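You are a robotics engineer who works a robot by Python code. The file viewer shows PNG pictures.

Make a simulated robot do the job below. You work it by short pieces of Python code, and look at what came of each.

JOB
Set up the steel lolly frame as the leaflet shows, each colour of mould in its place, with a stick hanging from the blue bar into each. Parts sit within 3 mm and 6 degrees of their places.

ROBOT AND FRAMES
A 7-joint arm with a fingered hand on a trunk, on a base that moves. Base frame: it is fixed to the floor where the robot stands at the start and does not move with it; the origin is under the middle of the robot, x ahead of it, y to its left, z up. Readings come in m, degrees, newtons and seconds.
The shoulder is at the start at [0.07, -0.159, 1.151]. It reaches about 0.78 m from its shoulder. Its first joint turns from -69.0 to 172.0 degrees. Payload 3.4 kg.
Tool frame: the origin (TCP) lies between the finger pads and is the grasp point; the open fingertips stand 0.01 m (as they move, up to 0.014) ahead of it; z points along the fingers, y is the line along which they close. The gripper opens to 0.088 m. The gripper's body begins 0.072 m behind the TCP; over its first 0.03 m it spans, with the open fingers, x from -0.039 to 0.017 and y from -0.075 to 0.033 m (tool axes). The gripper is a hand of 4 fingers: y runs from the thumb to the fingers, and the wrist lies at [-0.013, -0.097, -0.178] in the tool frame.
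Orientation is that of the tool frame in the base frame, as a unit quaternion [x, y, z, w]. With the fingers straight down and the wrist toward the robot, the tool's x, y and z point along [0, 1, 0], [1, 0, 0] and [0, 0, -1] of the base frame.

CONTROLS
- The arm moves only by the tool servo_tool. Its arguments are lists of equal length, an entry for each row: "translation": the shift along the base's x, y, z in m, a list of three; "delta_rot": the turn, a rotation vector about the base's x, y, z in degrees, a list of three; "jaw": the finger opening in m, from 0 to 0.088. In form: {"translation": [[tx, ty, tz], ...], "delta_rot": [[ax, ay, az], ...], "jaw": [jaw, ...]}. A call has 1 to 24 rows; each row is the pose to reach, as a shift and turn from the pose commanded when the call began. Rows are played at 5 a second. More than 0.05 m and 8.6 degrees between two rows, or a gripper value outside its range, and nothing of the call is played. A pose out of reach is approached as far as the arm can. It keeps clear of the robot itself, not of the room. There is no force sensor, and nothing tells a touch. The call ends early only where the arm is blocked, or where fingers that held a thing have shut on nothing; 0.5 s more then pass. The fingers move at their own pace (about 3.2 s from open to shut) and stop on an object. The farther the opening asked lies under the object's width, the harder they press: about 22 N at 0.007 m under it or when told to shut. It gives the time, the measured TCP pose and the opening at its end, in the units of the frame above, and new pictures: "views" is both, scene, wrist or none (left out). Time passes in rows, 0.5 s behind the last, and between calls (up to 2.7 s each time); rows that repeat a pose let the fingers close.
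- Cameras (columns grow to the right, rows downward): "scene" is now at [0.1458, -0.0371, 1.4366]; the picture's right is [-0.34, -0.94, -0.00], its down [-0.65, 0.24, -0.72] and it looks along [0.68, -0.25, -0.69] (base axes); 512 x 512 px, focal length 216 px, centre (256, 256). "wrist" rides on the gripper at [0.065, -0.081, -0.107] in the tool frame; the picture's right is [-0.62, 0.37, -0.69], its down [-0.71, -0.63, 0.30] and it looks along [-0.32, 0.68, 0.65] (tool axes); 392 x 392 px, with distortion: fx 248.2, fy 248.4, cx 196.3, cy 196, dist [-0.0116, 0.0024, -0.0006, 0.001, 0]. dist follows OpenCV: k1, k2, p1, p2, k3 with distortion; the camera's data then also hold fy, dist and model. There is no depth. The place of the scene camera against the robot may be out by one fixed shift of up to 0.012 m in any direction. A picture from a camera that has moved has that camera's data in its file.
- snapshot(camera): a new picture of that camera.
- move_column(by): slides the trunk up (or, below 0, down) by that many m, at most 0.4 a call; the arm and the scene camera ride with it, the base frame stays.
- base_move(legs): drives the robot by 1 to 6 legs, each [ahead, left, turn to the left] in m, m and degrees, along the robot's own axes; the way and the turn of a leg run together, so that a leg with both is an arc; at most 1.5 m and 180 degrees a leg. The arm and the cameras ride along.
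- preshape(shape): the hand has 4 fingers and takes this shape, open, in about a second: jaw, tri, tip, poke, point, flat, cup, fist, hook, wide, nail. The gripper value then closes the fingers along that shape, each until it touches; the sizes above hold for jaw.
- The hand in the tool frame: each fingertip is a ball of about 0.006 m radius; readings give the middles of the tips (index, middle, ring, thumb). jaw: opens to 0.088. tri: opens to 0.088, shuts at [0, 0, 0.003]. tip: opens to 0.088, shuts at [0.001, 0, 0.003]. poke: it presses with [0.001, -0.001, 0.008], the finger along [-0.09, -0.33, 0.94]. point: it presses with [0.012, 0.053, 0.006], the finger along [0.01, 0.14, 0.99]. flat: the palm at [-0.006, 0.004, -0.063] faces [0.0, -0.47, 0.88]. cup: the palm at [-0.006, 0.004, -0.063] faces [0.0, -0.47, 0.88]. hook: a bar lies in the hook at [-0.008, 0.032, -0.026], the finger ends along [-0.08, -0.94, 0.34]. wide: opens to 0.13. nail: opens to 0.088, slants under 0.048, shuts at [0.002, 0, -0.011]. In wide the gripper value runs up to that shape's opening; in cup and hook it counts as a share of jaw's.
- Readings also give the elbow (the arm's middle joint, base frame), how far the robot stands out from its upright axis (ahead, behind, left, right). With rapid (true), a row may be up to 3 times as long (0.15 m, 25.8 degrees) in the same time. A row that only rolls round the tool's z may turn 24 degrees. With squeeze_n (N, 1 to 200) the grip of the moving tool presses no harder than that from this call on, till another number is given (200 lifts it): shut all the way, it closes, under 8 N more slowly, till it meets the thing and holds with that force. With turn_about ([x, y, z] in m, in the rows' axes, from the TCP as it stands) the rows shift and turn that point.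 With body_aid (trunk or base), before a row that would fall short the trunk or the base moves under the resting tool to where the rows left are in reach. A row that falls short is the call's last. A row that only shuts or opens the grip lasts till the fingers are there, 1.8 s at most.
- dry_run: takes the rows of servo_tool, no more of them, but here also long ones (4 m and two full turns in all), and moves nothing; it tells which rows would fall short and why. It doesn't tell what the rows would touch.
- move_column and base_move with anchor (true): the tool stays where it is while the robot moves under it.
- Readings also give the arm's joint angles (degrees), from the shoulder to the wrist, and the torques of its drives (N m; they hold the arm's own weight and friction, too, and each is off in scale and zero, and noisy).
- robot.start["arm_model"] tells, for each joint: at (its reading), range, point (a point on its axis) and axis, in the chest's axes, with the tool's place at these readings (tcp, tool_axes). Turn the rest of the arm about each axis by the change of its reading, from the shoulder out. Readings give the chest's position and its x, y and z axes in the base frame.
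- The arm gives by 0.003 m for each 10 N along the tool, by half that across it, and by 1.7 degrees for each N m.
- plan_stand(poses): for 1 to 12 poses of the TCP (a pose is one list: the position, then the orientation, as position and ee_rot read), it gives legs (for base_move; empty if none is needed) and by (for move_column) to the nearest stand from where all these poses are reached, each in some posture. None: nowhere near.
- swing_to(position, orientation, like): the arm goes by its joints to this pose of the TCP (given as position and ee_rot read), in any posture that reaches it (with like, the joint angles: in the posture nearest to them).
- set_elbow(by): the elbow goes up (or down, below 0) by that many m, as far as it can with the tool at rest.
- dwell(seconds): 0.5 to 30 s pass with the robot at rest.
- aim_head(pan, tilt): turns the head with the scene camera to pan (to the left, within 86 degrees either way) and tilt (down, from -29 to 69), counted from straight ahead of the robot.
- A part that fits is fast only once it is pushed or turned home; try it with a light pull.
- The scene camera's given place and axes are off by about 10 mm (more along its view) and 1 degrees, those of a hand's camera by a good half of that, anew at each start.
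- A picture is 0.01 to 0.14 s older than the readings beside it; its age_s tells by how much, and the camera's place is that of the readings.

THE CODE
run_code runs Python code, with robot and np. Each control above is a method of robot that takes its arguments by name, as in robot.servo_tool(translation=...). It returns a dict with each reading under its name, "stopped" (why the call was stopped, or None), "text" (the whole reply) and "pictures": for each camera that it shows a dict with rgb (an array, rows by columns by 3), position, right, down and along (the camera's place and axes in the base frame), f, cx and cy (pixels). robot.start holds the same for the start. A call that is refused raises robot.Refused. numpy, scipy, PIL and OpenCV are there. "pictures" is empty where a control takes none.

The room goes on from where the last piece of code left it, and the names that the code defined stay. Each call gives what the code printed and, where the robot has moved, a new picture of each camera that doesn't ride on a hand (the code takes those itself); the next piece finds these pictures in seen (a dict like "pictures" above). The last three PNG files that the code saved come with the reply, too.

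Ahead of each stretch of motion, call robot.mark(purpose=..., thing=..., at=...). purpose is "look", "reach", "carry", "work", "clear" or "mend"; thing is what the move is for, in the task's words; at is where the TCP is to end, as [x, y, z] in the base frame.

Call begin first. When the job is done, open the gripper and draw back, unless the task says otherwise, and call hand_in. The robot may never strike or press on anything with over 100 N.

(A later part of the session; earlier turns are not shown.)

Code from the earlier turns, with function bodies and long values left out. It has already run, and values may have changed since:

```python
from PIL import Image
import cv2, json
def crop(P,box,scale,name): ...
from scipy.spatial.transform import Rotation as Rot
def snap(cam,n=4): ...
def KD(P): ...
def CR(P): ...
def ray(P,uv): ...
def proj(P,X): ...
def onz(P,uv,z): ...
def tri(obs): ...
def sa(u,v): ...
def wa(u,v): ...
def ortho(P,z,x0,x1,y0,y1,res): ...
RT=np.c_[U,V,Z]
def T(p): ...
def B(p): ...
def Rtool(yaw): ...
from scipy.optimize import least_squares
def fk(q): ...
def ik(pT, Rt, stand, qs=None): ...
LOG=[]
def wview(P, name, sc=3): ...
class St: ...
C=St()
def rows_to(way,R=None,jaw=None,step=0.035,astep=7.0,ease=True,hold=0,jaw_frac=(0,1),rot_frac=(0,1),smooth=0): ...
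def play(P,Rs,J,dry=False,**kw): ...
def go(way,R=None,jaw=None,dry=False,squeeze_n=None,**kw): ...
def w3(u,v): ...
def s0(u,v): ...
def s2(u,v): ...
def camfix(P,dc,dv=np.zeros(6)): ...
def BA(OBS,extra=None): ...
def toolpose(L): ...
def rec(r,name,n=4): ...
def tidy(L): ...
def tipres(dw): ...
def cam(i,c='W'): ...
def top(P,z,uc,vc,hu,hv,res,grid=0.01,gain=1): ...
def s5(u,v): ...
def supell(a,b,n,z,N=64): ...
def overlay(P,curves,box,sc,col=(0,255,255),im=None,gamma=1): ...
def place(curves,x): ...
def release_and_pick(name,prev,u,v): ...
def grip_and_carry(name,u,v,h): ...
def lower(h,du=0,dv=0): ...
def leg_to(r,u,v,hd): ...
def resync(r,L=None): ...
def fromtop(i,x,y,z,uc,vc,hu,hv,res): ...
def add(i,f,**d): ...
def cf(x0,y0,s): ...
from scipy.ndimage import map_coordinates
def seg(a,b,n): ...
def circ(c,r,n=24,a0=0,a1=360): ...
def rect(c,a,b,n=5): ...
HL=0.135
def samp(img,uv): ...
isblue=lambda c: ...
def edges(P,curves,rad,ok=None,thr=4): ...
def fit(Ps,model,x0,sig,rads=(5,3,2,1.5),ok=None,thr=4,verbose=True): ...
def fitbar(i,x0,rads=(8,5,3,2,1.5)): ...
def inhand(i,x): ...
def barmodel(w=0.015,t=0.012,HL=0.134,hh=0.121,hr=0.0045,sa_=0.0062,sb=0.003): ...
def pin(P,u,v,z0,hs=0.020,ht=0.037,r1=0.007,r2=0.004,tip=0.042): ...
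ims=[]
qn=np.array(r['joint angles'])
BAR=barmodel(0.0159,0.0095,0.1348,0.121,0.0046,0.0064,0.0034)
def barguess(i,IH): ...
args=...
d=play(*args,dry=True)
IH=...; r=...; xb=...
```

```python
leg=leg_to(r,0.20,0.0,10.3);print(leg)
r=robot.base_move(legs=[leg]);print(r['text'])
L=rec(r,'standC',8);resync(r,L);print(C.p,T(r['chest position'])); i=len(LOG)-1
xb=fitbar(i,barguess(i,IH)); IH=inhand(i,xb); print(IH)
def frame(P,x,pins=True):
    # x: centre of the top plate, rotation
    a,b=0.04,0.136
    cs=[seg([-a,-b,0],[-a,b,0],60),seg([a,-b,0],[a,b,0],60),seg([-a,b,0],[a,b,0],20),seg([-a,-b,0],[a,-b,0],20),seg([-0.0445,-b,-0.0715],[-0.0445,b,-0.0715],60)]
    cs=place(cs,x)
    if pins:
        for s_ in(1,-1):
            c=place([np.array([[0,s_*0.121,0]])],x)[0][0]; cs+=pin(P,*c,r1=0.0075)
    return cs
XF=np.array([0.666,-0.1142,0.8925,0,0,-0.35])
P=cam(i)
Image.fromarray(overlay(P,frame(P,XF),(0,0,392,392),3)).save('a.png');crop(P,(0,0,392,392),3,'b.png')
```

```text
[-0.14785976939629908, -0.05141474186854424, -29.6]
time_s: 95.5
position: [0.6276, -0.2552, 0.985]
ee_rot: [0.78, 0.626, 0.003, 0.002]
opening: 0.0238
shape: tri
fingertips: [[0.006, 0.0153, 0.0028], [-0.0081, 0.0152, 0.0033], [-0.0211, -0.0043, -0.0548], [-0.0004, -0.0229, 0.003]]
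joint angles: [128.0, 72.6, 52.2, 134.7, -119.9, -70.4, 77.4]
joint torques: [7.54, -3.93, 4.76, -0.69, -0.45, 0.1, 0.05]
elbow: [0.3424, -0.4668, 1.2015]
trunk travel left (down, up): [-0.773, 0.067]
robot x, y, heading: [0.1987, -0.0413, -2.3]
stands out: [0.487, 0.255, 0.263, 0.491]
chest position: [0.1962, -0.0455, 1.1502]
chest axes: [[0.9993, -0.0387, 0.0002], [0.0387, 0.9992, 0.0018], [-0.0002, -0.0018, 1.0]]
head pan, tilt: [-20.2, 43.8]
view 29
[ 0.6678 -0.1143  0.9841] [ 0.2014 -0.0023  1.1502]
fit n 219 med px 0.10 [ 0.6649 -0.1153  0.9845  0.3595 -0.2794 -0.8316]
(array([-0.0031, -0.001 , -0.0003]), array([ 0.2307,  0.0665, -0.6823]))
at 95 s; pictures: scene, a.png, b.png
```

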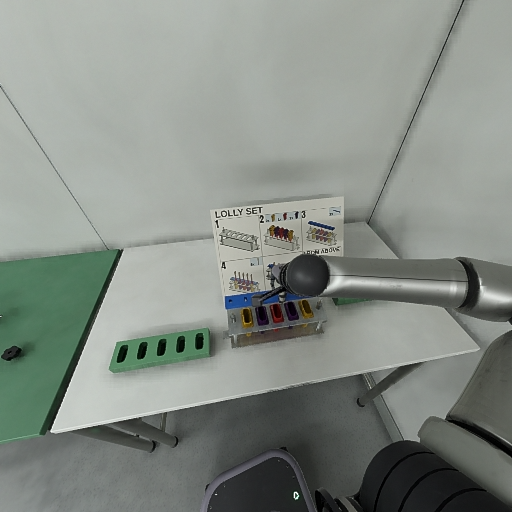

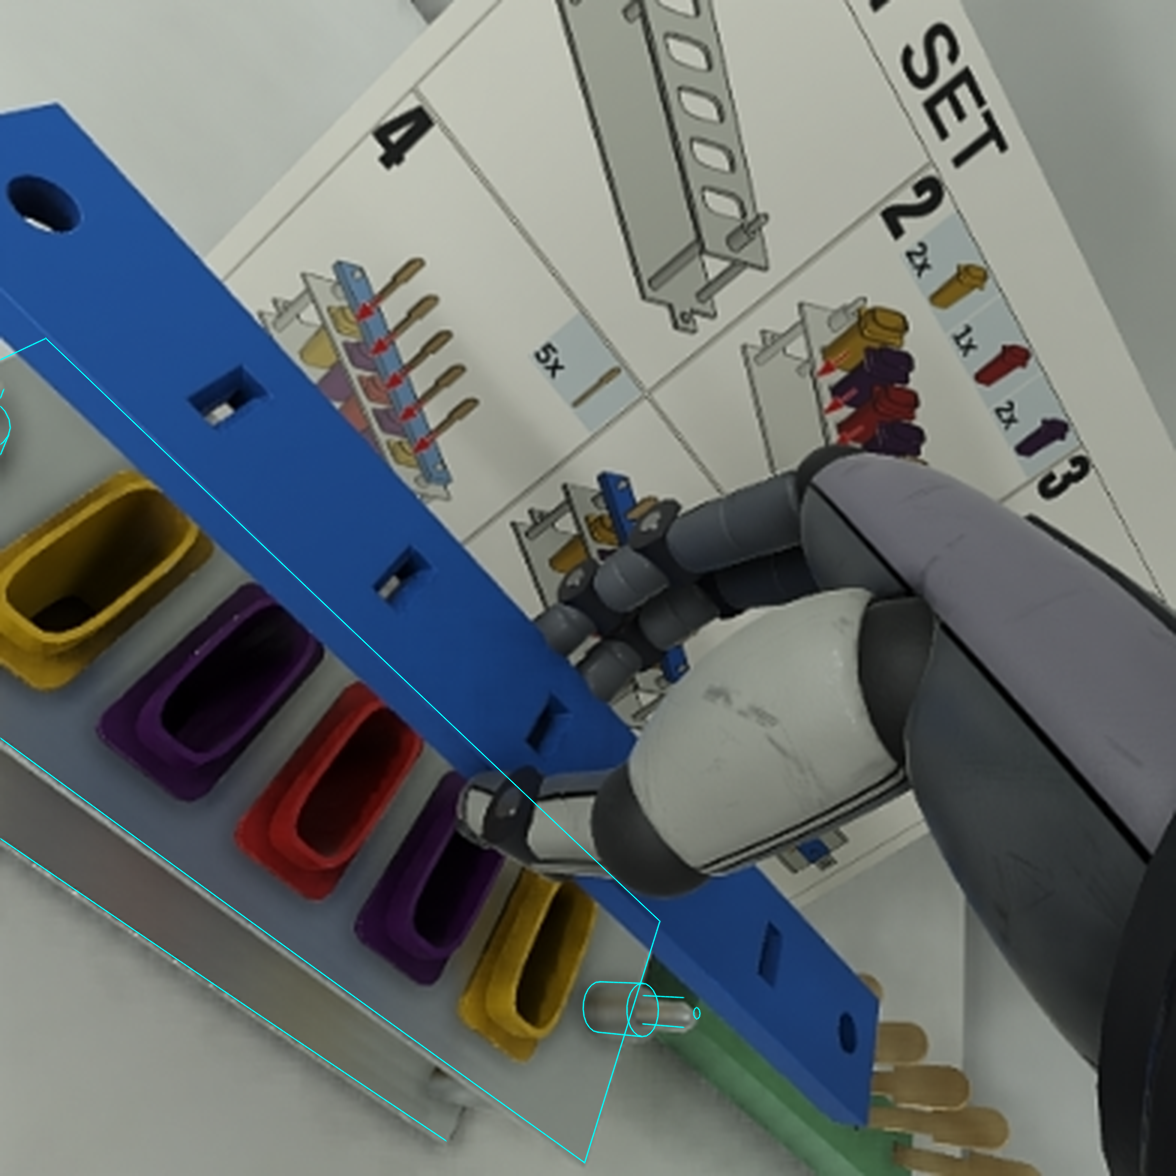

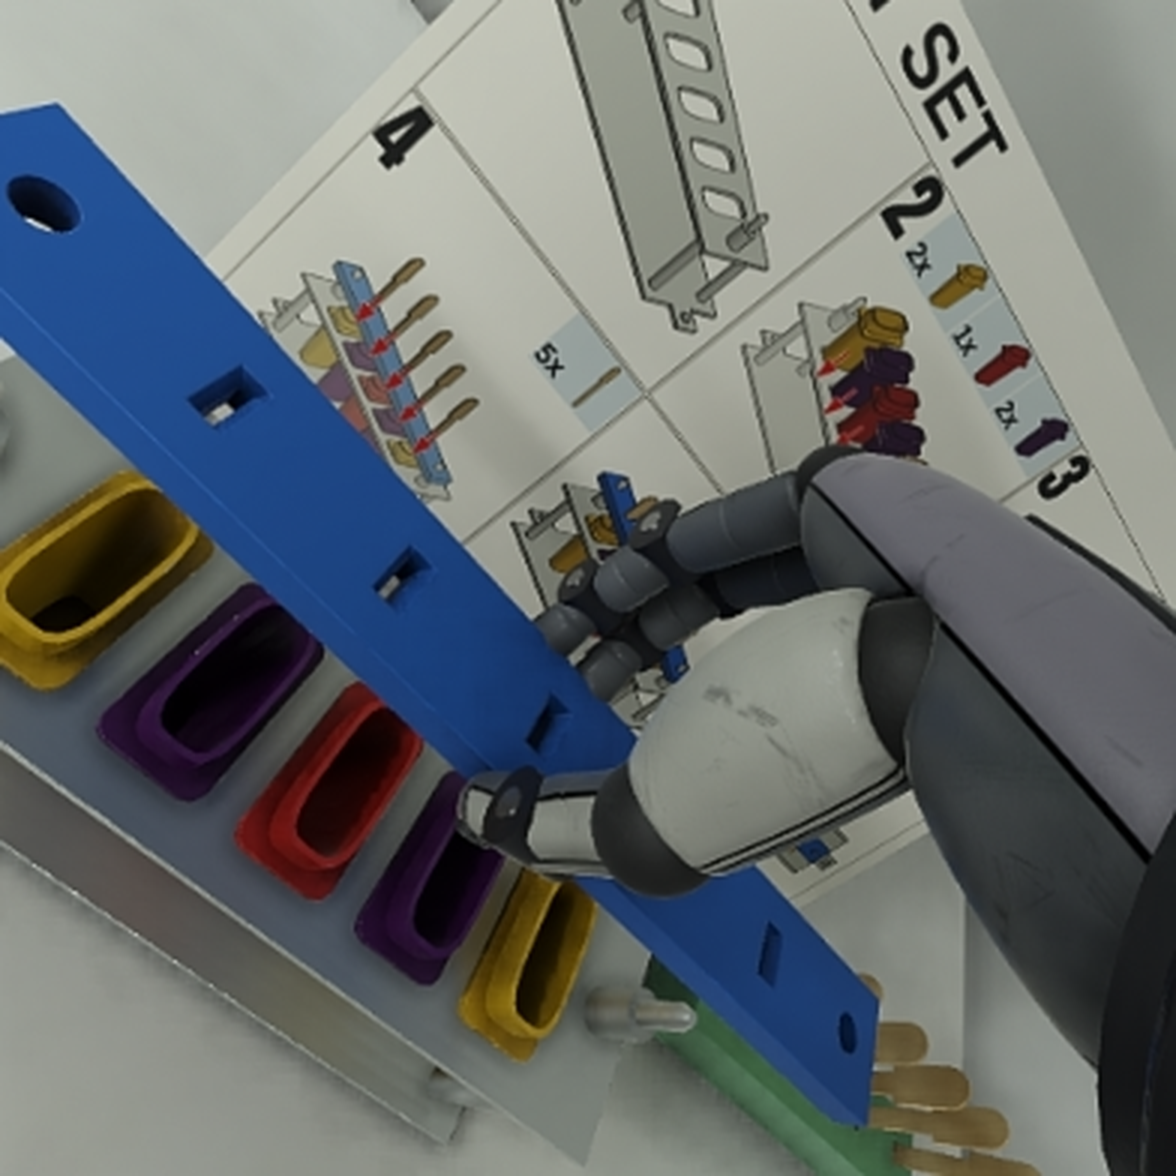

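```python
HM=np.zeros((392,392),np.uint8)
cv2.fillPoly(HM,[(np.array([[1176,1176],[1090,1176],[1085,1070],[895,800],[715,900],[690,925],[600,935],[540,955],[415,925],[410,850],[450,765],[600,760],[530,620],[590,510],[690,460],[820,435],[930,455],[1176,600]])/3).astype(np.int32)],1)
_edges=edges
def edges(P,curves,rad,ok=None,thr=4):
    i,q,n=_edges(P,curves,rad,ok,thr)
    if 'mask' in P and len(i):
        k=P['mask'][q[:,1].round().astype(int),q[:,0].round().astype(int)]==0; return i[k],q[k],n[k]
    return i,q,n
def greymask(P):
    rgb=P['rgb'].astype(float); sat=(rgb.max(2)-rgb.min(2))/(rgb.max(2)+8)
    Q=dict(P);Q['mask']=cv2.dilate(((sat>0.42)).astype(np.uint8),np.ones((5,5),np.uint8))|HM; return Q
def frame2(P,x,d):
    a,b,ab,zb,r1,r2,ha,hb,hn=d
    cs=[seg([-a,-b,-0.002],[-a,b,-0.002],50),seg([a,-b,0],[a,b,0],50),seg([-a,b,0],[a,b,0],20),seg([-a,-b,0],[a,-b,0],20)]+[supell(ha,hb,hn,0,40)+[0,k*0.042,0] for k in range(-2,3)]
    cs=place(cs,x)
    for s_ in(1,-1):
        c=place([np.array([[0,s_*0.121,0]])],x)[0][0]; cs+=pin(P,*c,r1=r1,r2=r2)[:5]
    return cs
D0=np.array([0.04,0.136,0.0445,-0.0715,0.0075,0.004,0.025,0.012,3.5])
out=[]
for i in (5,6,9,10,13,14,17,18,22,23):
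    P=greymask(cam(i)); x=fit([P],lambda x:frame2(P,x[:6],x[6:]),np.r_[XF,D0],[0.002]*3+[0.15,0.15,0.3]+[0.0005,0.0005,0.001,0.001,0.0003,0.0002,0.0005,0.0005,0.3],(2.5,2,1.5),thr=5,verbose=False); out.append(x); print(i,x)
```

```text
5 [ 0.6659 -0.114   0.8932  0.0944  0.0541 -0.6122  0.04    0.1361  0.0445 -0.0715  0.0082  0.004   0.0247  0.0118  3.8249]
6 [ 0.6658 -0.114   0.893  -0.0409  0.096  -0.4697  0.0403  0.1361  0.0445 -0.0715  0.0075  0.004   0.0248  0.0119  3.8961]
9 [ 0.6658 -0.1142  0.8942 -0.1235  0.0554 -0.4157  0.0402  0.1358  0.0445 -0.0715  0.0076  0.0042  0.0249  0.0118  3.8557]
10 [ 0.6657 -0.1142  0.893  -0.0156  0.0792 -0.3989  0.0403  0.1358  0.0445 -0.0715  0.0074  0.0041  0.0248  0.012   3.9553]
13 [ 0.6653 -0.1139  0.8933 -0.0732  0.0594 -0.4804  0.0401  0.1357  0.0445 -0.0715  0.0073  0.0042  0.0248  0.0118  3.6748]
14 [ 0.6654 -0.1139  0.8928  0.0994 -0.1237 -0.4081  0.0406  0.1356  0.0445 -0.0715  0.0076  0.004   0.025   0.0119  3.6769]
17 [ 0.6666 -0.1141  0.8935 -0.2996  0.0059 -0.6025  0.0403  0.1357  0.0445 -0.0715  0.0074  0.004   0.0248  0.0119  3.7582]
18 [ 0.6653 -0.1141  0.8934  0.0673  0.4205 -0.4088  0.0404  0.1357  0.0445 -0.0715  0.0074  0.0041  0.0248  0.0121  4.0246]
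22 [ 0.6649 -0.1139  0.8944  0.3304  0.0115 -0.3145  0.0402  0.1357  0.0445 -0.0715  0.0075  0.004   0.0257  0.012   3.5194]
23 [ 0.6656 -0.1139  0.893  -0.1202  0.0449 -0.5342  0.0402  0.1362  0.0445 -0.0715  0.0075  0.0041  0.025   0.0126  3.561 ]
at 95 s; pictures: none, as the robot has not moved
```

```python
XF=np.array([0.6656,-0.1140,0.8932,0,0,-0.45]); D0=np.array([0.0403,0.1358,0.0445,-0.0715,0.0075,0.004,0.0248,0.0119,3.8])
def hm(P): Q=dict(P);Q['mask']=HM;return Q
RIM=[supell(0.0217,0.0092,4,0,40),supell(0.028,0.015,12,-0.0135,60)[14:47]]
P=hm(cam(23)); MX=[]
for k in range(-2,3):
    c=place([np.array([[0,k*0.042,0.0135]])],XF)[0][0]
    MX.append(fit([P],lambda x:place(RIM,x),np.r_[c,0,0,-0.45],[0.001,0.001,0.0001,0.01,0.01,2],(3,2,1.5),verbose=False)); print((MX[-1][:3]-c)*1000,MX[-1][5])
def about(x,c):
    R=Rot.from_rotvec(x[3:6],degrees=True); return lambda cs:[R.apply(k-c)+c+x[:3] for k in cs]
def regframe(i,moulds=True):
    P=cam(i); P['mask']=HM|cv2.dilate(isblue(P['rgb'].astype(float)).astype(np.uint8)*(P['rgb'][...,1]>P['rgb'][...,0]).astype(np.uint8),np.ones((5,5),np.uint8))
    cs=frame2(P,XF,D0); cs=cs[:4]+cs[9:]
    if moulds: cs+=sum([place(RIM,m) for m in MX],[])
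    x=fit([P],lambda x:about(x,XF[:3])(cs),np.zeros(6),[0.0015]*3+[0.12,0.12,0.25],(3,2,1.5),thr=5,verbose=False)
    print('frame seen shifted by',x[:3]*1000,x[3:]); return x,about(x,XF[:3])(cs)
x,cs=regframe(29,False);x,cs=regframe(29)
def bar_err(xb,x): return xb[:3]-(XF[:3]+x[:3]),xb[3:]-XF[3:]-x[3:]
e,er=bar_err(xb,x);print(e,er)
Rn=Rot.from_rotvec(B(-er),degrees=True)*C.R
r=go([C.p-[e[0],e[1],e[2]-0.057]],Rn,step=0.012,hold=2)
L=rec(r,'bar above pins',8);i=len(LOG)-1
xb=fitbar(i,barguess(i,IH),(3,2,1.5));x,cs=regframe(i,False);x,cs=regframe(i);e,er=bar_err(xb,x);print(e,er)
Image.fromarray(overlay(cam(i),cs+place(BAR,xb),(0,0,392,392),3)).save('a.png');crop(L['S'],(210,270,350,360),8,'b.png')
```

```text
[ 0.2951 -0.4856  0.0506] -0.6117967276590308
[ 0.7588 -0.4494  0.0401] -1.175574129083627
[0.751  0.0714 0.0148] 0.11709618729919813
[0.7395 0.3205 0.0124] -0.19377596492156995
[ 0.8008 -0.752   0.0263] 0.04030010454613836
frame seen shifted by [ 0.5016 -0.2477  0.5903] [ 0.0366 -1.7395 -0.0803]
frame seen shifted by [-0.75   -0.4625  0.0614] [ 0.2858 -0.1474  0.0977]
[ 0.     -0.0008  0.0913] [ 0.0737 -0.132  -0.4793]
t 96.7 cmd [ 0.6678 -0.1134  0.9498] meas-cmd mm [1.6 0.3 1.2] rot [0.12 0.07 0.05] open 0.0226 q [123.9, 72.0, 48.9, 134.5, -126.6, -66.7, 80.8]
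view 30
fit n 170 med px 0.29 [ 0.6642 -0.1139  0.9525  0.9226  0.9522  0.1362]
frame seen shifted by [-0.1861  0.0262 -0.426 ] [-0.0733  0.0138 -0.0175]
frame seen shifted by [-0.4605  0.3645  0.4071] [0.1922 0.0043 0.0493]
[-0.0009 -0.0002  0.0589] [0.7304 0.9479 0.5369]
at 97 s; pictures: scene, a.png, b.png
```

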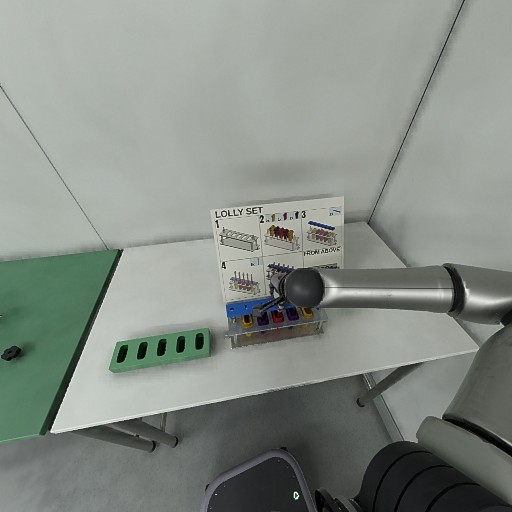

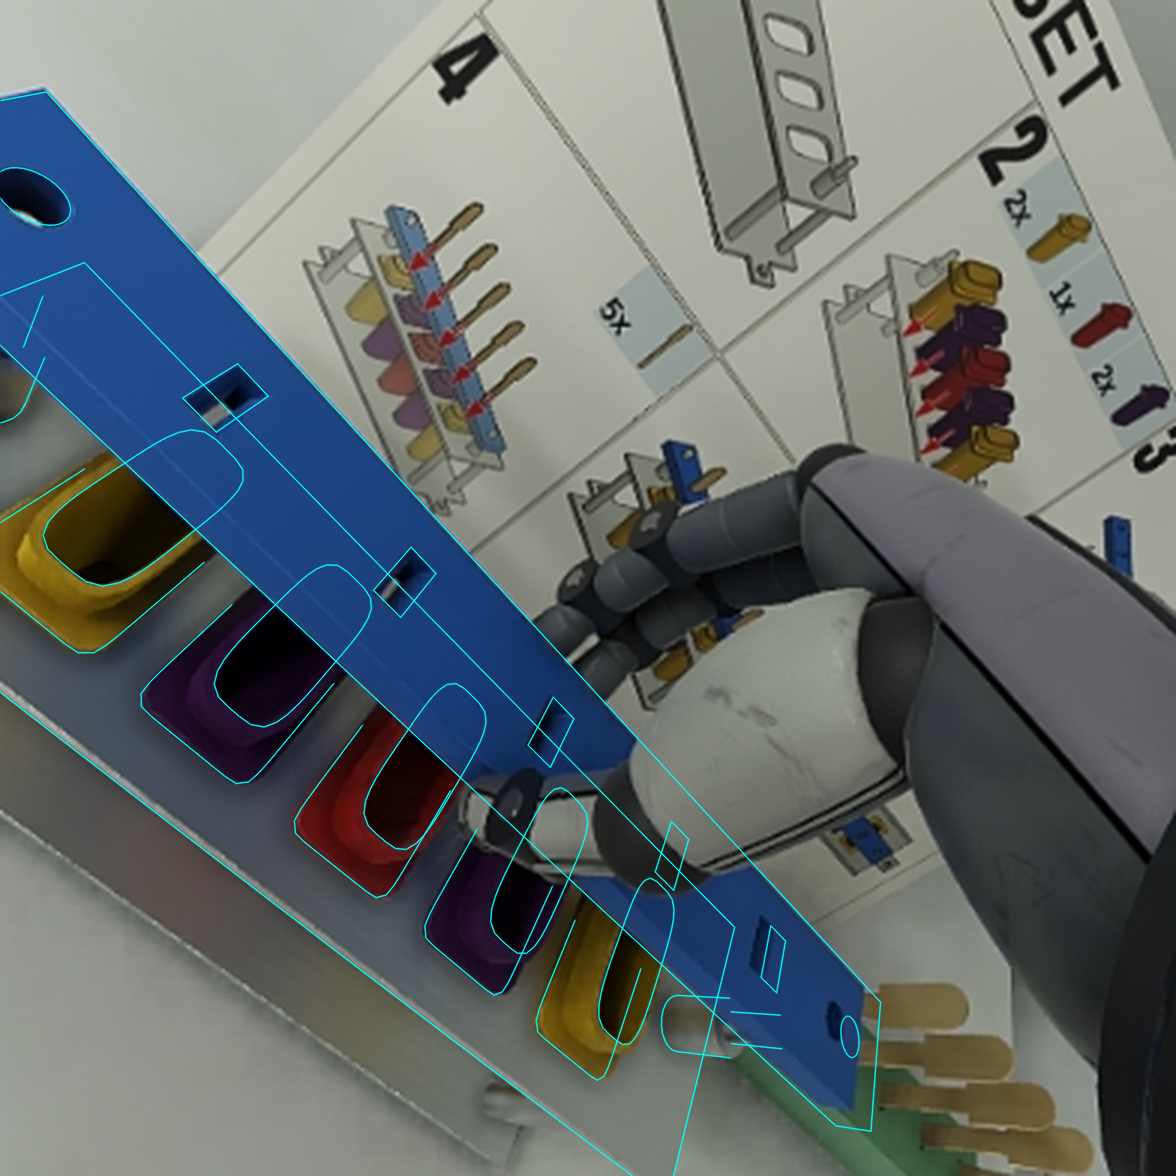

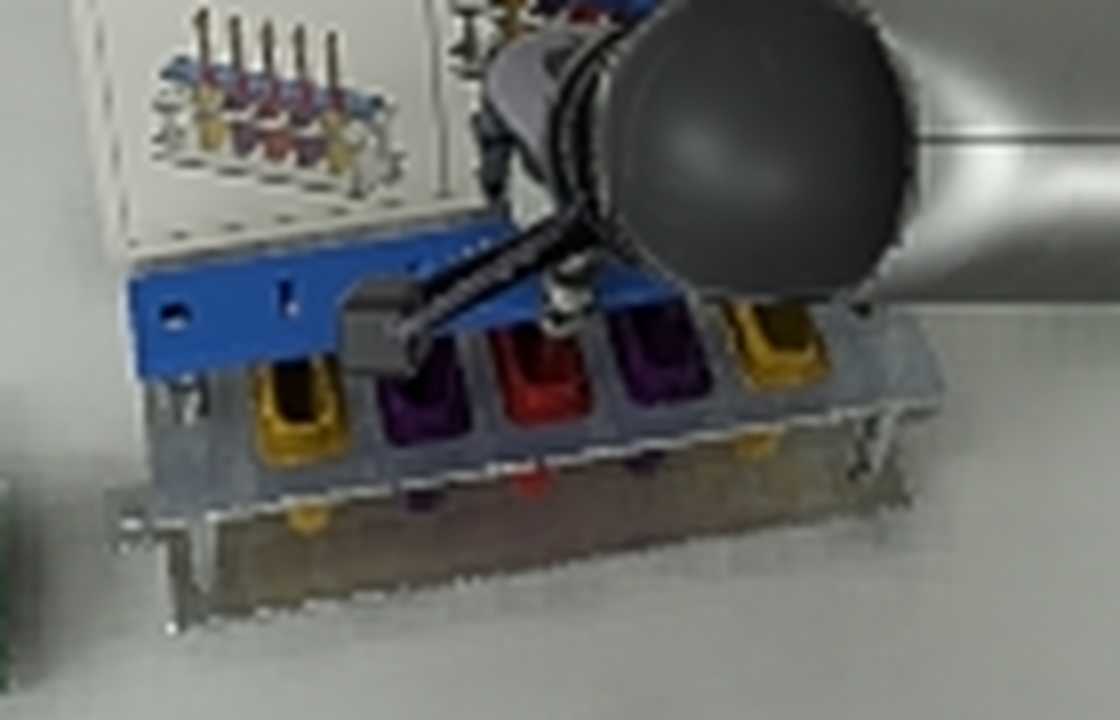

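```python
print(r['fingertips'])
x0=barguess(i,IH);x0[3]+=2
xb=fitbar(i,x0,(6,4,3,2,1.5));e,er=bar_err(xb,x);print(e,er,inhand(i,xb))
L2=rec(r,'again',4);xb2=fitbar(i+1,xb,(3,2,1.5))
Image.fromarray(overlay(cam(i),place(BAR,xb),(0,0,392,392),3)).save('a.png')
```

```text
[[0.0071, 0.0151, 0.0032], [-0.0068, 0.0153, 0.0033], [-0.0211, -0.0043, -0.0548], [-0.001, -0.0234, 0.003]]
fit n 214 med px 0.12 [ 0.6657 -0.1141  0.9503  2.2494 -0.2004  1.1315]
[ 0.0006 -0.0005  0.0567] [ 2.0572 -0.2047  1.5322] (array([-0.0033, -0.0014, -0.0006]), array([ 2.0971, -0.0105,  0.7969]))
view 31
fit n 214 med px 0.12 [ 0.6657 -0.1141  0.9503  2.2484 -0.236   1.1276]
at 97 s; pictures: a.png
```

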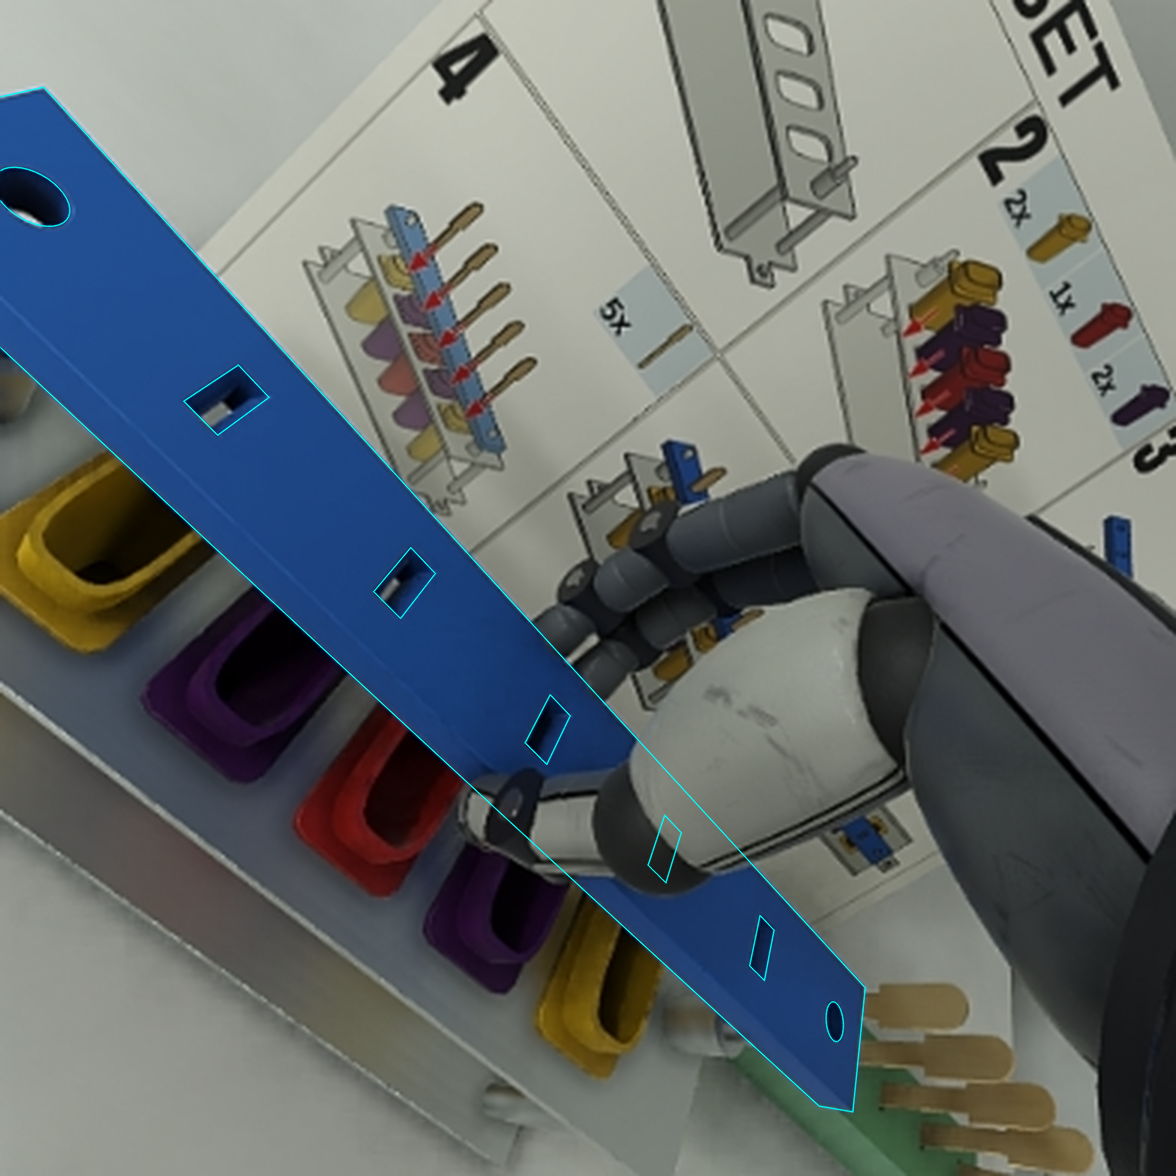

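```python
IH=inhand(i,xb)
def barstep(dz,name,gain=1,step=0.008):
    global r,L,i,xb,x,e,er,IH
    Rn=Rot.from_rotvec(B(-er*gain),degrees=True)*C.R
    r=go([C.p-[e[0]*gain,e[1]*gain,e[2]-dz]],Rn,step=step,astep=2,hold=1)
    L=rec(r,name,6);i=len(LOG)-1
    xb=fitbar(i,barguess(i,IH),(8,6,4,3,2,1.5));x,cs=regframe(i);e,er=bar_err(xb,x);IH=inhand(i,xb);print(e,er,IH,r['fingertips'],r['joint torques'])
    Image.fromarray(overlay(cam(i),place(BAR,xb),(0,0,392,392),3)).save('a.png')
barstep(0.0545,'bar level')
```

```text
t 97.5 cmd [ 0.6672 -0.1129  0.9476] meas-cmd mm [1.7 1.1 1.3] rot [-0.21  0.17  0.11] open 0.0226 q [123.4, 69.0, 48.9, 134.1, -126.6, -69.2, 83.3]
view 32
fit n 220 med px 0.11 [ 0.6657 -0.1126  0.9477 -0.0857 -0.0086 -1.1566]
frame seen shifted by [0.0379 0.3095 0.2215] [ 0.0948 -0.0605 -0.005 ]
[0.     0.0011 0.0542] [-0.1805  0.0519 -0.7016] (array([-0.0033, -0.0011, -0.0006]), array([ 2.109 , -0.2038, -0.0324])) [[0.0071, 0.0151, 0.0032], [-0.0068, 0.0153, 0.0033], [-0.0211, -0.0043, -0.0548], [-0.0001, -0.0234, 0.0031]] [7.3, -3.63, 4.61, -0.64, -0.35, -0.04, 0.05]
at 98 s; pictures: scene, a.png
```

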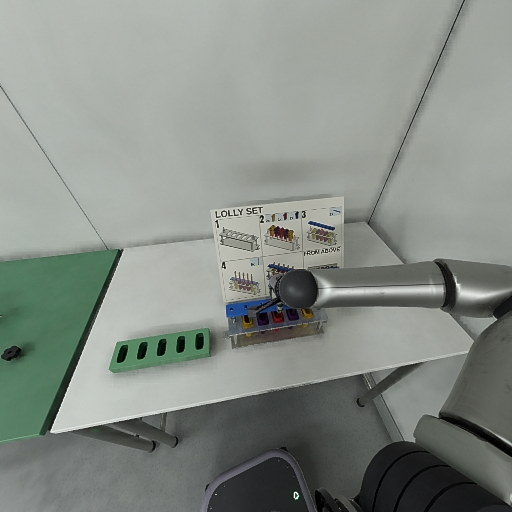

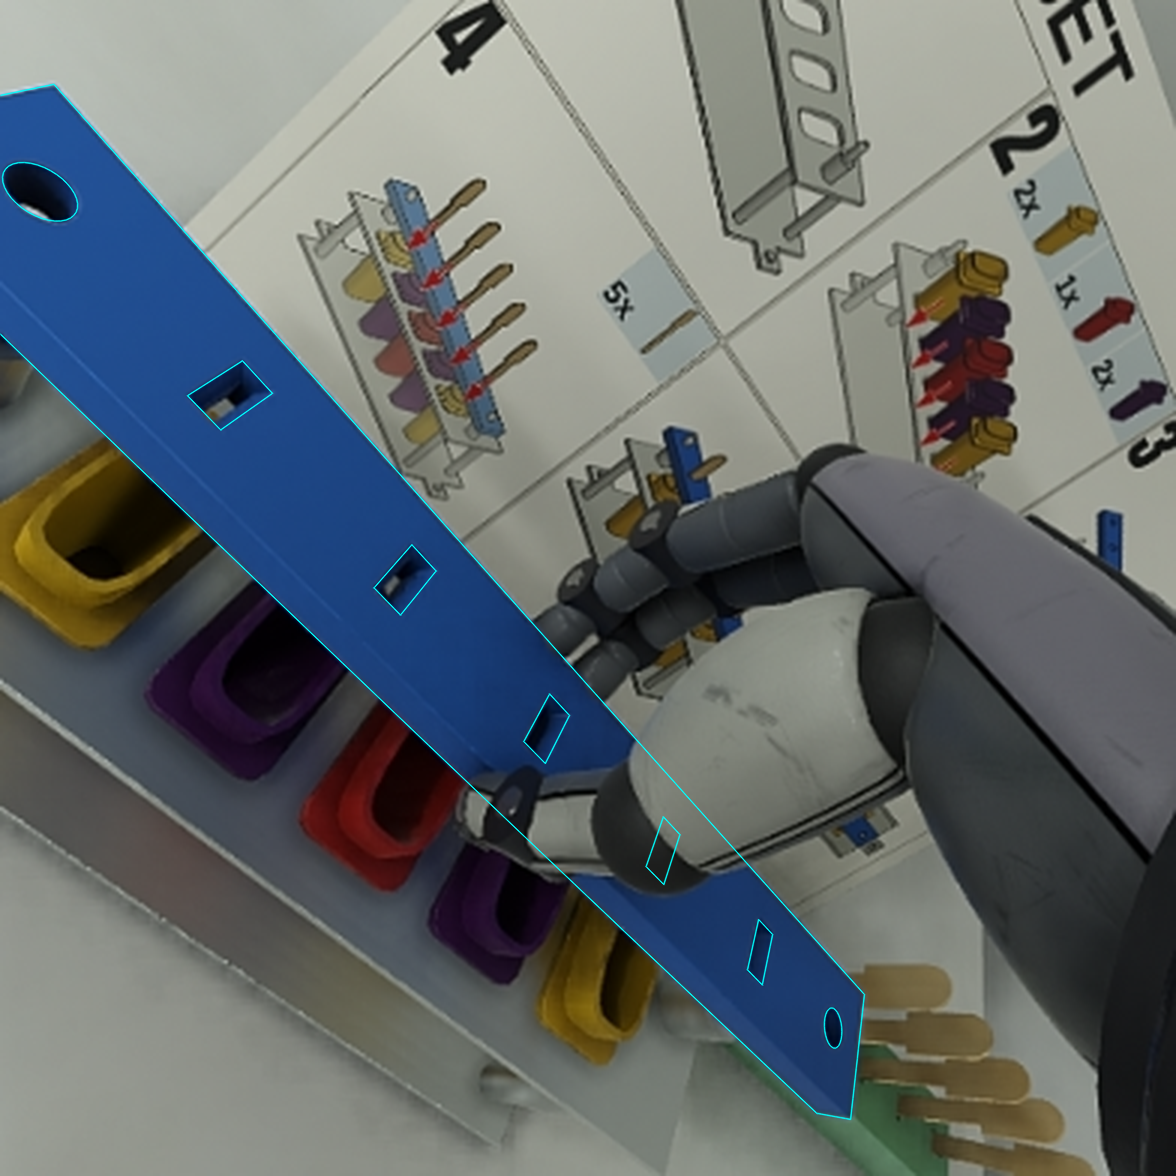

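```python
barstep(0.044,'bar on tips',gain=0.8,step=0.005)
```

```text
t 98.5 cmd [ 0.6672 -0.1138  0.9373] meas-cmd mm [ 2.  -0.1  2.4] rot [-0.21  0.4  -0.04] open 0.0226 q [122.1, 68.9, 48.0, 133.8, -128.5, -68.0, 83.8]
view 33
fit n 219 med px 0.11 [ 0.6652 -0.114   0.9381  0.0394  0.1697 -0.6683]
frame seen shifted by [-0.7562 -0.2608  0.7971] [ 0.045  -0.0215 -0.0621]
[0.0003 0.0003 0.0441] [-0.0055  0.1912 -0.1563] (array([-0.0033, -0.0012, -0.0006]), array([ 2.1628, -0.1429, -0.0005])) [[0.0071, 0.0151, 0.0032], [-0.0068, 0.0153, 0.0033], [-0.0211, -0.0043, -0.0548], [-0.0001, -0.0234, 0.0031]] [7.42, -3.13, 4.52, 0.01, -0.52, 0.06, 0.04]
at 99 s; pictures: scene, a.png
```

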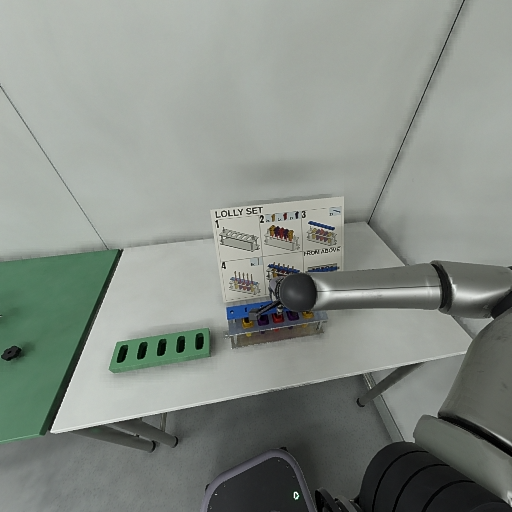

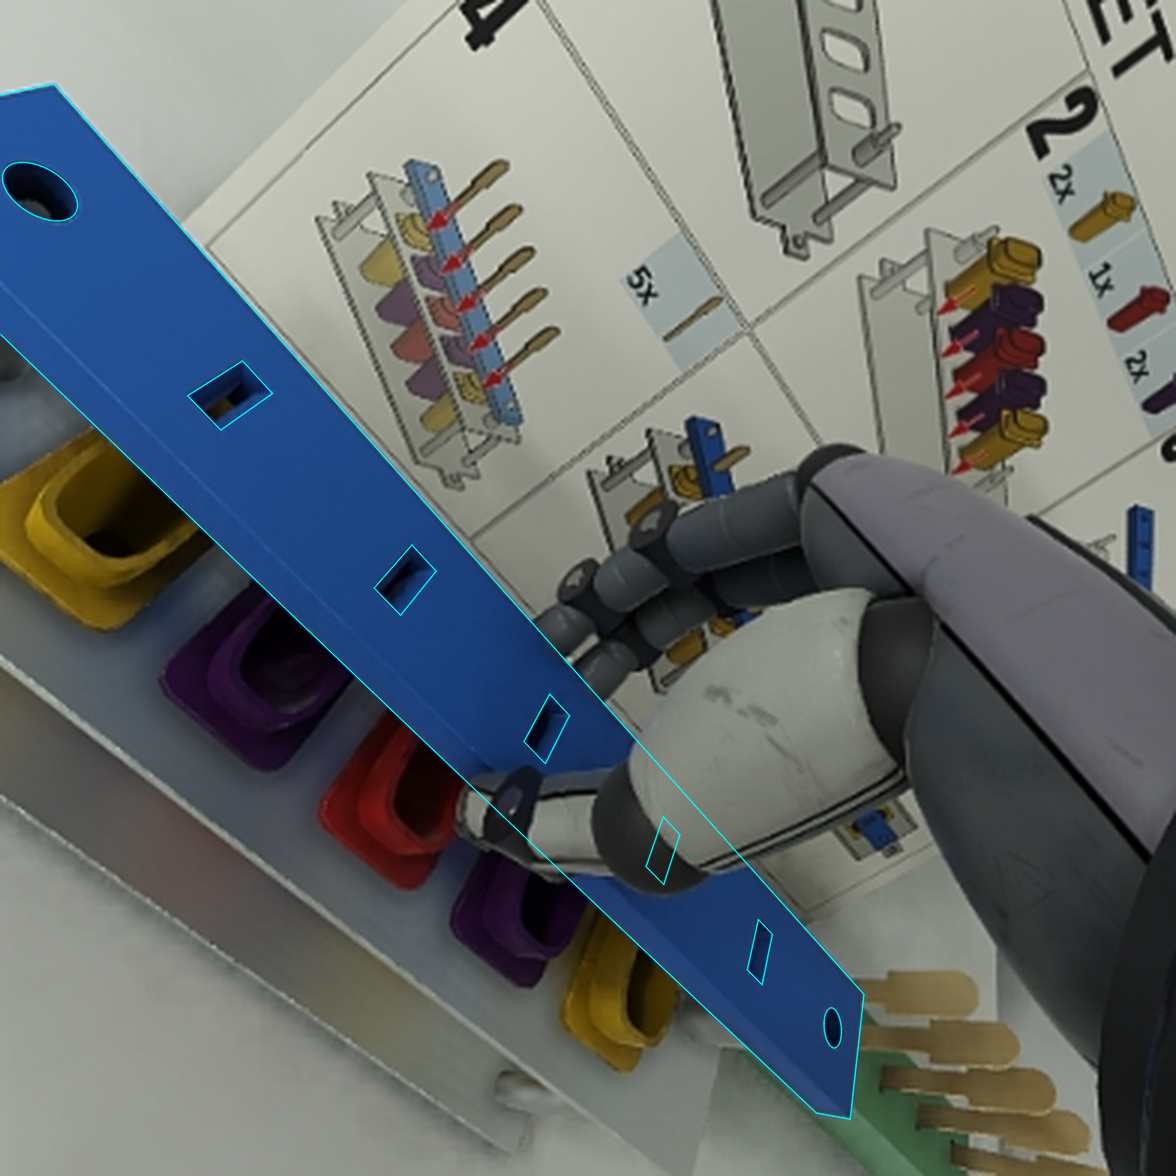

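```python
barstep(0.029,'bar seated',gain=0.5,step=0.007)
crop(L['W'],(0,0,392,392),3,'a.png')
```

```text
t 99.6 cmd [ 0.667  -0.1139  0.9222] meas-cmd mm [ 1.7 -0.2  2. ] rot [-0.2   0.33 -0.12] open 0.0226 q [120.2, 68.4, 46.7, 133.5, -131.5, -66.8, 85.7]
view 34
fit n 200 med px 0.11 [ 0.6649 -0.1149  0.9235 -0.0128 -0.217  -0.629 ]
frame seen shifted by [-0.0114 -0.7725 -0.1152] [-0.0001  0.1114 -0.1655]
[-0.0007 -0.0001  0.0304] [-0.0126 -0.3284 -0.0135] (array([-0.0033, -0.0011, -0.0006]), array([ 2.0785, -0.4881,  0.0514])) [[0.0071, 0.0151, 0.0032], [-0.0068, 0.0153, 0.0033], [-0.0211, -0.0043, -0.0548], [-0.0001, -0.0234, 0.0031]] [6.82, -3.6, 4.11, -0.15, -0.34, 0.06, 0.05]
at 100 s; pictures: scene, a.png
```

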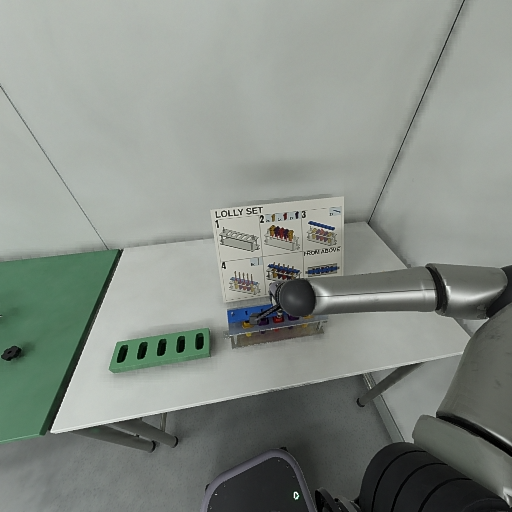

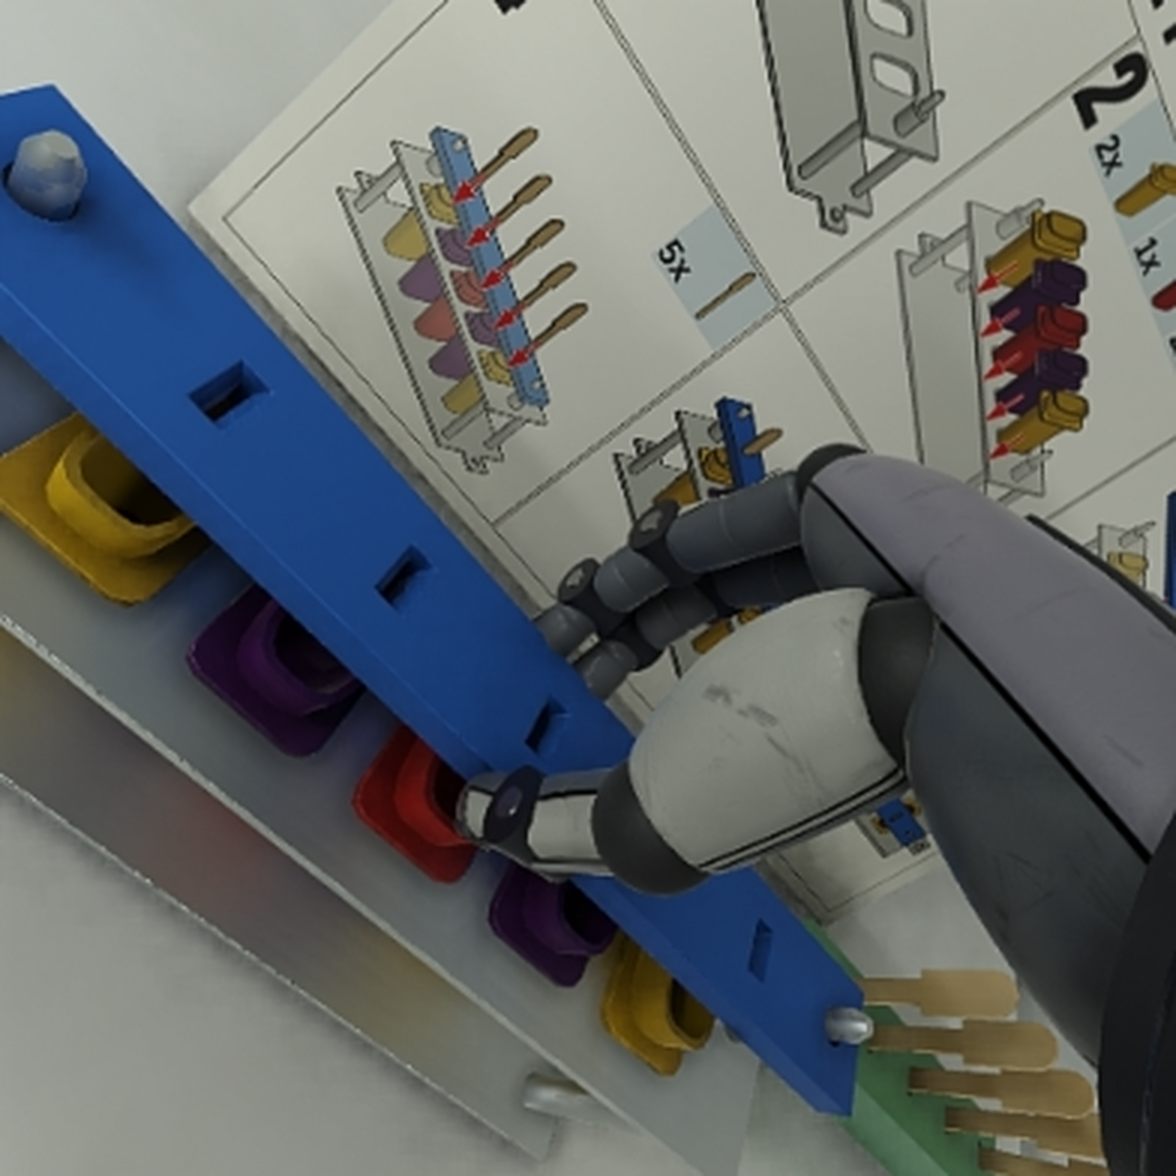

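```python
b5=cf(190,280,9);b6=cf(210,260,7)
for k,(a,b) in enumerate([((480,305),(715,362)),((632,455),(834,502)),((768,590),(939,633)),((897,758),(1041,781))]):
    print(T(tri([(cam(5),b5(*a)),(cam(6),b6(*b))])[0]))
def stickmodel(P,x,ws=0.005,wh=0.009,lh=0.036,ls=0.036,th=0.001,tip=False):
    # outline in the local x-z plane, each point put on the face that forms the silhouette
    segs=[(seg([s*ws,0,-ls+(ws if tip else 0)],[s*ws,0,0],int(ls/0.0015)),None,[s,0,0]) for s in(1,-1)]+[(seg([s*wh,0,0],[s*wh,0,lh-wh],18),None,[s,0,0]) for s in(1,-1)]+[(seg([s*ws,0,0],[s*wh,0,0],5),None,[0,0,-1]) for s in(1,-1)]
    t=np.linspace(0,np.pi,18);n=np.c_[np.cos(t),0*t,np.sin(t)]
    segs.append((n*wh+[0,0,lh-wh],None,n))
    if tip: segs.append((-n*ws+[0,0,-ls+ws],None,-n))
    R=Rot.from_rotvec(x[3:6],degrees=True); c=R.inv().apply(T(P['position'])-x[:3]); out=[]
    for p,_,n in segs:
        facing=((c-p)*np.array(n)).sum(1)>0
        p=p.copy();p[:,1]=np.where(facing,-1,1)*np.sign(c[1])*th; out.append(R.apply(p)+x[:3])
    return out
iswood=lambda c:(c[...,0]>c[...,2]*1.35+4)&(c[...,0]>c[...,1]*1.05)&(c[...,2]>c[...,0]*0.25)
def fitm(Ps,model,x0,sig,rads=(5,3,2,1.5),ok=None,thr=4,verbose=True,ws=None):
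    x0=np.array(x0,float);x=x0.copy();sig=np.array(sig,float);ws=ws or [1]*len(Ps)
    for rad in rads:
        E=[edges(P,model(P,x),rad,ok,thr) for P in Ps]
        def f(x):
            return np.concatenate([w*((proj(P,B(np.vstack(model(P,x)))[i])-q)*n).sum(1)/0.4 for P,(i,q,n),w in zip(Ps,E,ws) if len(i)]+[(x-x0)/sig])
        s=least_squares(f,x,loss='soft_l1' if rad>=2 else 'cauchy',f_scale=1.5,x_scale=sig);x=s.x
    if verbose: print('fit n',[len(e[0]) for e in E],'med px %.2f'%(np.median(abs(s.fun))*0.4),x)
    return x
SX=[]
for k in range(5):
    x0=np.r_[0.724 if k<4 else 0.719,-0.343-0.04*k,0.896,0,2 if k<4 else -2,0,0.005,0.009,0.036]
    x=fitm([hm(cam(j)) for j in (0,1,2,5,6,9,13)],lambda P,x:stickmodel(P,x[:6],*x[6:]),x0,[0.003]*3+[3,3,3]+[0.001,0.001,0.003],(4,3,2,1.5),iswood);SX.append(x)
Image.fromarray(np.hstack([overlay(cam(j),sum([stickmodel(cam(j),x[:6],*x[6:]) for x in SX],[]),box,6) for j,box in((5,(190,282,320,392)),(2,(240,282,340,392)))])).save('a.png')
```

```text
[ 0.7255 -0.3825  0.8964]
[ 0.7252 -0.4225  0.8965]
[ 0.7246 -0.4622  0.8961]
[ 0.7191 -0.503   0.896 ]
fit n [0, 0, 94, 9, 72, 93, 94] med px 0.19 [ 0.7247 -0.3415  0.8976 -0.0435  2.3715 -2.5726  0.0049  0.0089  0.0357]
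fit n [0, 19, 93, 96, 63, 92, 94] med px 0.22 [ 0.7251 -0.3822  0.8969  1.3118  3.7884 -6.6799  0.0051  0.0088  0.0346]
fit n [48, 93, 90, 91, 59, 89, 92] med px 0.24 [ 0.7241 -0.4214  0.8971  0.1261  2.2879 -8.0075  0.0052  0.0095  0.0354]
fit n [95, 95, 95, 95, 61, 92, 92] med px 0.22 [ 0.7249 -0.4627  0.8961  0.6629  3.4416 -3.9912  0.005   0.0084  0.0354]
fit n [94, 96, 96, 95, 50, 95, 51] med px 0.22 [ 0.72   -0.5039  0.8957  0.1485 -2.2639  0.4312  0.0046  0.0083  0.0347]
at 100 s; pictures: a.png
```

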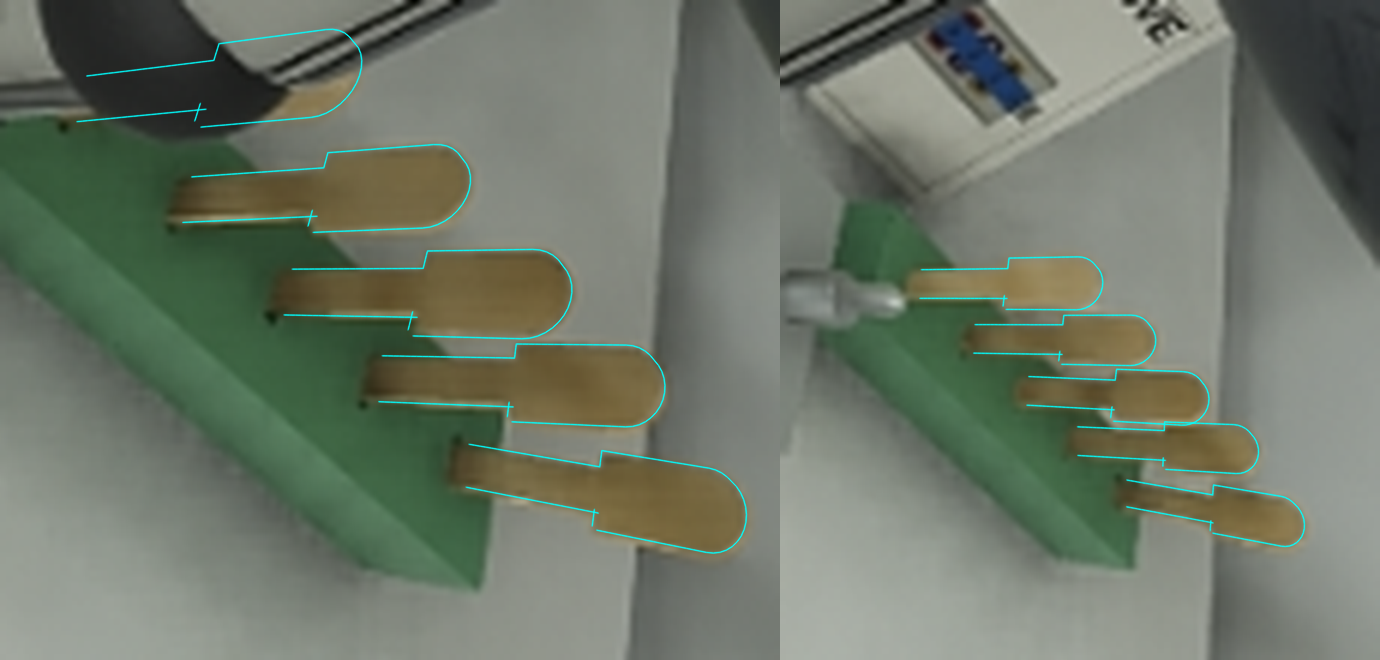

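```python
args=rows_to([[C.p[0],C.p[1],0.945],[C.p[0],C.p[1]-0.01,0.99],[0.726,-0.33,0.99],[0.726,-0.3435,0.955]],Rtool(-90.4),jaw=0.022,astep=7.6,rot_frac=(0.1,0.95),smooth=2)
print(len(args[0]),play(*args,dry=True)['text'])
Rm=Rtool(-90.4)
pts=np.array([[C.p[0],C.p[1],0.99],[0.726,-0.343,0.99],[0.726,-0.343,0.918],[0.726,-0.343,1.04],[0.666,-0.198,1.04],[0.666,-0.198,0.94],[0.666,-0.198,1.0],[0.719,-0.505,1.0],[0.719,-0.505,0.918],[0.719,-0.505,1.07],[0.666,-0.03,1.07],[0.666,-0.03,0.94]])
print(play(pts,[C.R]+[Rm]*11,np.full(12,0.02),dry=True)['text'])
```

```text
19 every row is in reach
fingertips at the last pose, as now bent (base frame): [[0.641, -0.507, 0.953], [0.627, -0.505, 0.952], [0.618, -0.483, 1.011], [0.643, -0.468, 0.953]]
every row is in reach
fingertips at the last pose, as now bent (base frame): [[0.65, -0.188, 0.938], [0.636, -0.186, 0.937], [0.627, -0.164, 0.996], [0.651, -0.149, 0.938]]
at 100 s; pictures: scene
```

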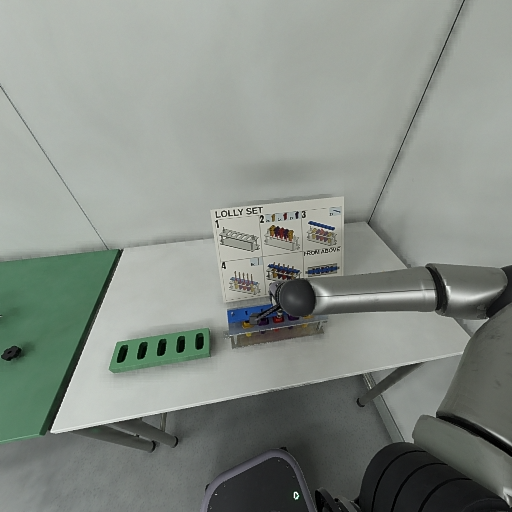

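```python
C.p=C.p+[0.0015,0.0002,0.001];C.R=Rot.from_rotvec(B([-0.1,0.2,0]),degrees=True)*C.R
robot.mark(purpose='clear',thing='blue bar',at=list(B([C.p[0],C.p[1],0.98])))
r=go([C.p],jaw=0.046)
L=rec(r,'bar released',4);i=len(LOG)-1
xb=fitbar(i,xb,(4,3,2,1.5));x,cs=regframe(i);print(bar_err(xb,x))
robot.mark(purpose='reach',thing='stick',at=list(B([0.726,-0.3435,0.92])))
r=go([[C.p[0],C.p[1],0.945],[C.p[0],C.p[1]-0.01,0.99],[0.726,-0.33,0.99],[0.726,-0.3435,0.952]],Rm,jaw=0.022,astep=7.6,rot_frac=(0.1,0.95),jaw_frac=(0.2,1),smooth=2,hold=1)
print(r['fingertips'],T(r['elbow']))
L=rec(r,'hover st1',6);i=len(LOG)-1
crop(L['W'],(0,0,392,392),3,'a.png')
Image.fromarray(overlay(cam(i),sum([stickmodel(cam(i),x[:6],0.005,0.009,0.035) for x in SX],[]),(110,160,260,300),7)).save('b.png')
```

```text
t 100.9 cmd [ 0.6685 -0.1137  0.9232] meas-cmd mm [-1.2  0.7 -0.5] rot [-0.14 -0.28 -0.11] open 0.0462 q [119.9, 68.3, 46.6, 133.6, -132.4, -66.7, 86.3]
view 35
fit n 196 med px 0.12 [ 0.6643 -0.1143  0.9234 -0.0518 -0.7569 -0.5871]
frame seen shifted by [-0.6644 -0.0891  0.225 ] [ 0.1267  0.0061 -0.0525]
(array([-0.0007, -0.0002,  0.03  ]), array([-0.1785, -0.763 , -0.0845]))
t 105.2 cmd [ 0.726  -0.3435  0.952 ] meas-cmd mm [ 1.3  0.5 -1.2] rot [-0.25  0.2  -0.17] open 0.0215 q [121.3, 67.7, 46.6, 95.3, -110.5, -96.6, 124.8]
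[[0.0079, 0.0164, 0.0026], [-0.0084, 0.0174, 0.0033], [-0.021, -0.0061, -0.0453], [0.0006, -0.0181, 0.0035]] [ 0.4557 -0.37    1.1982]
view 36
at 105 s; pictures: scene, a.png, b.png
```

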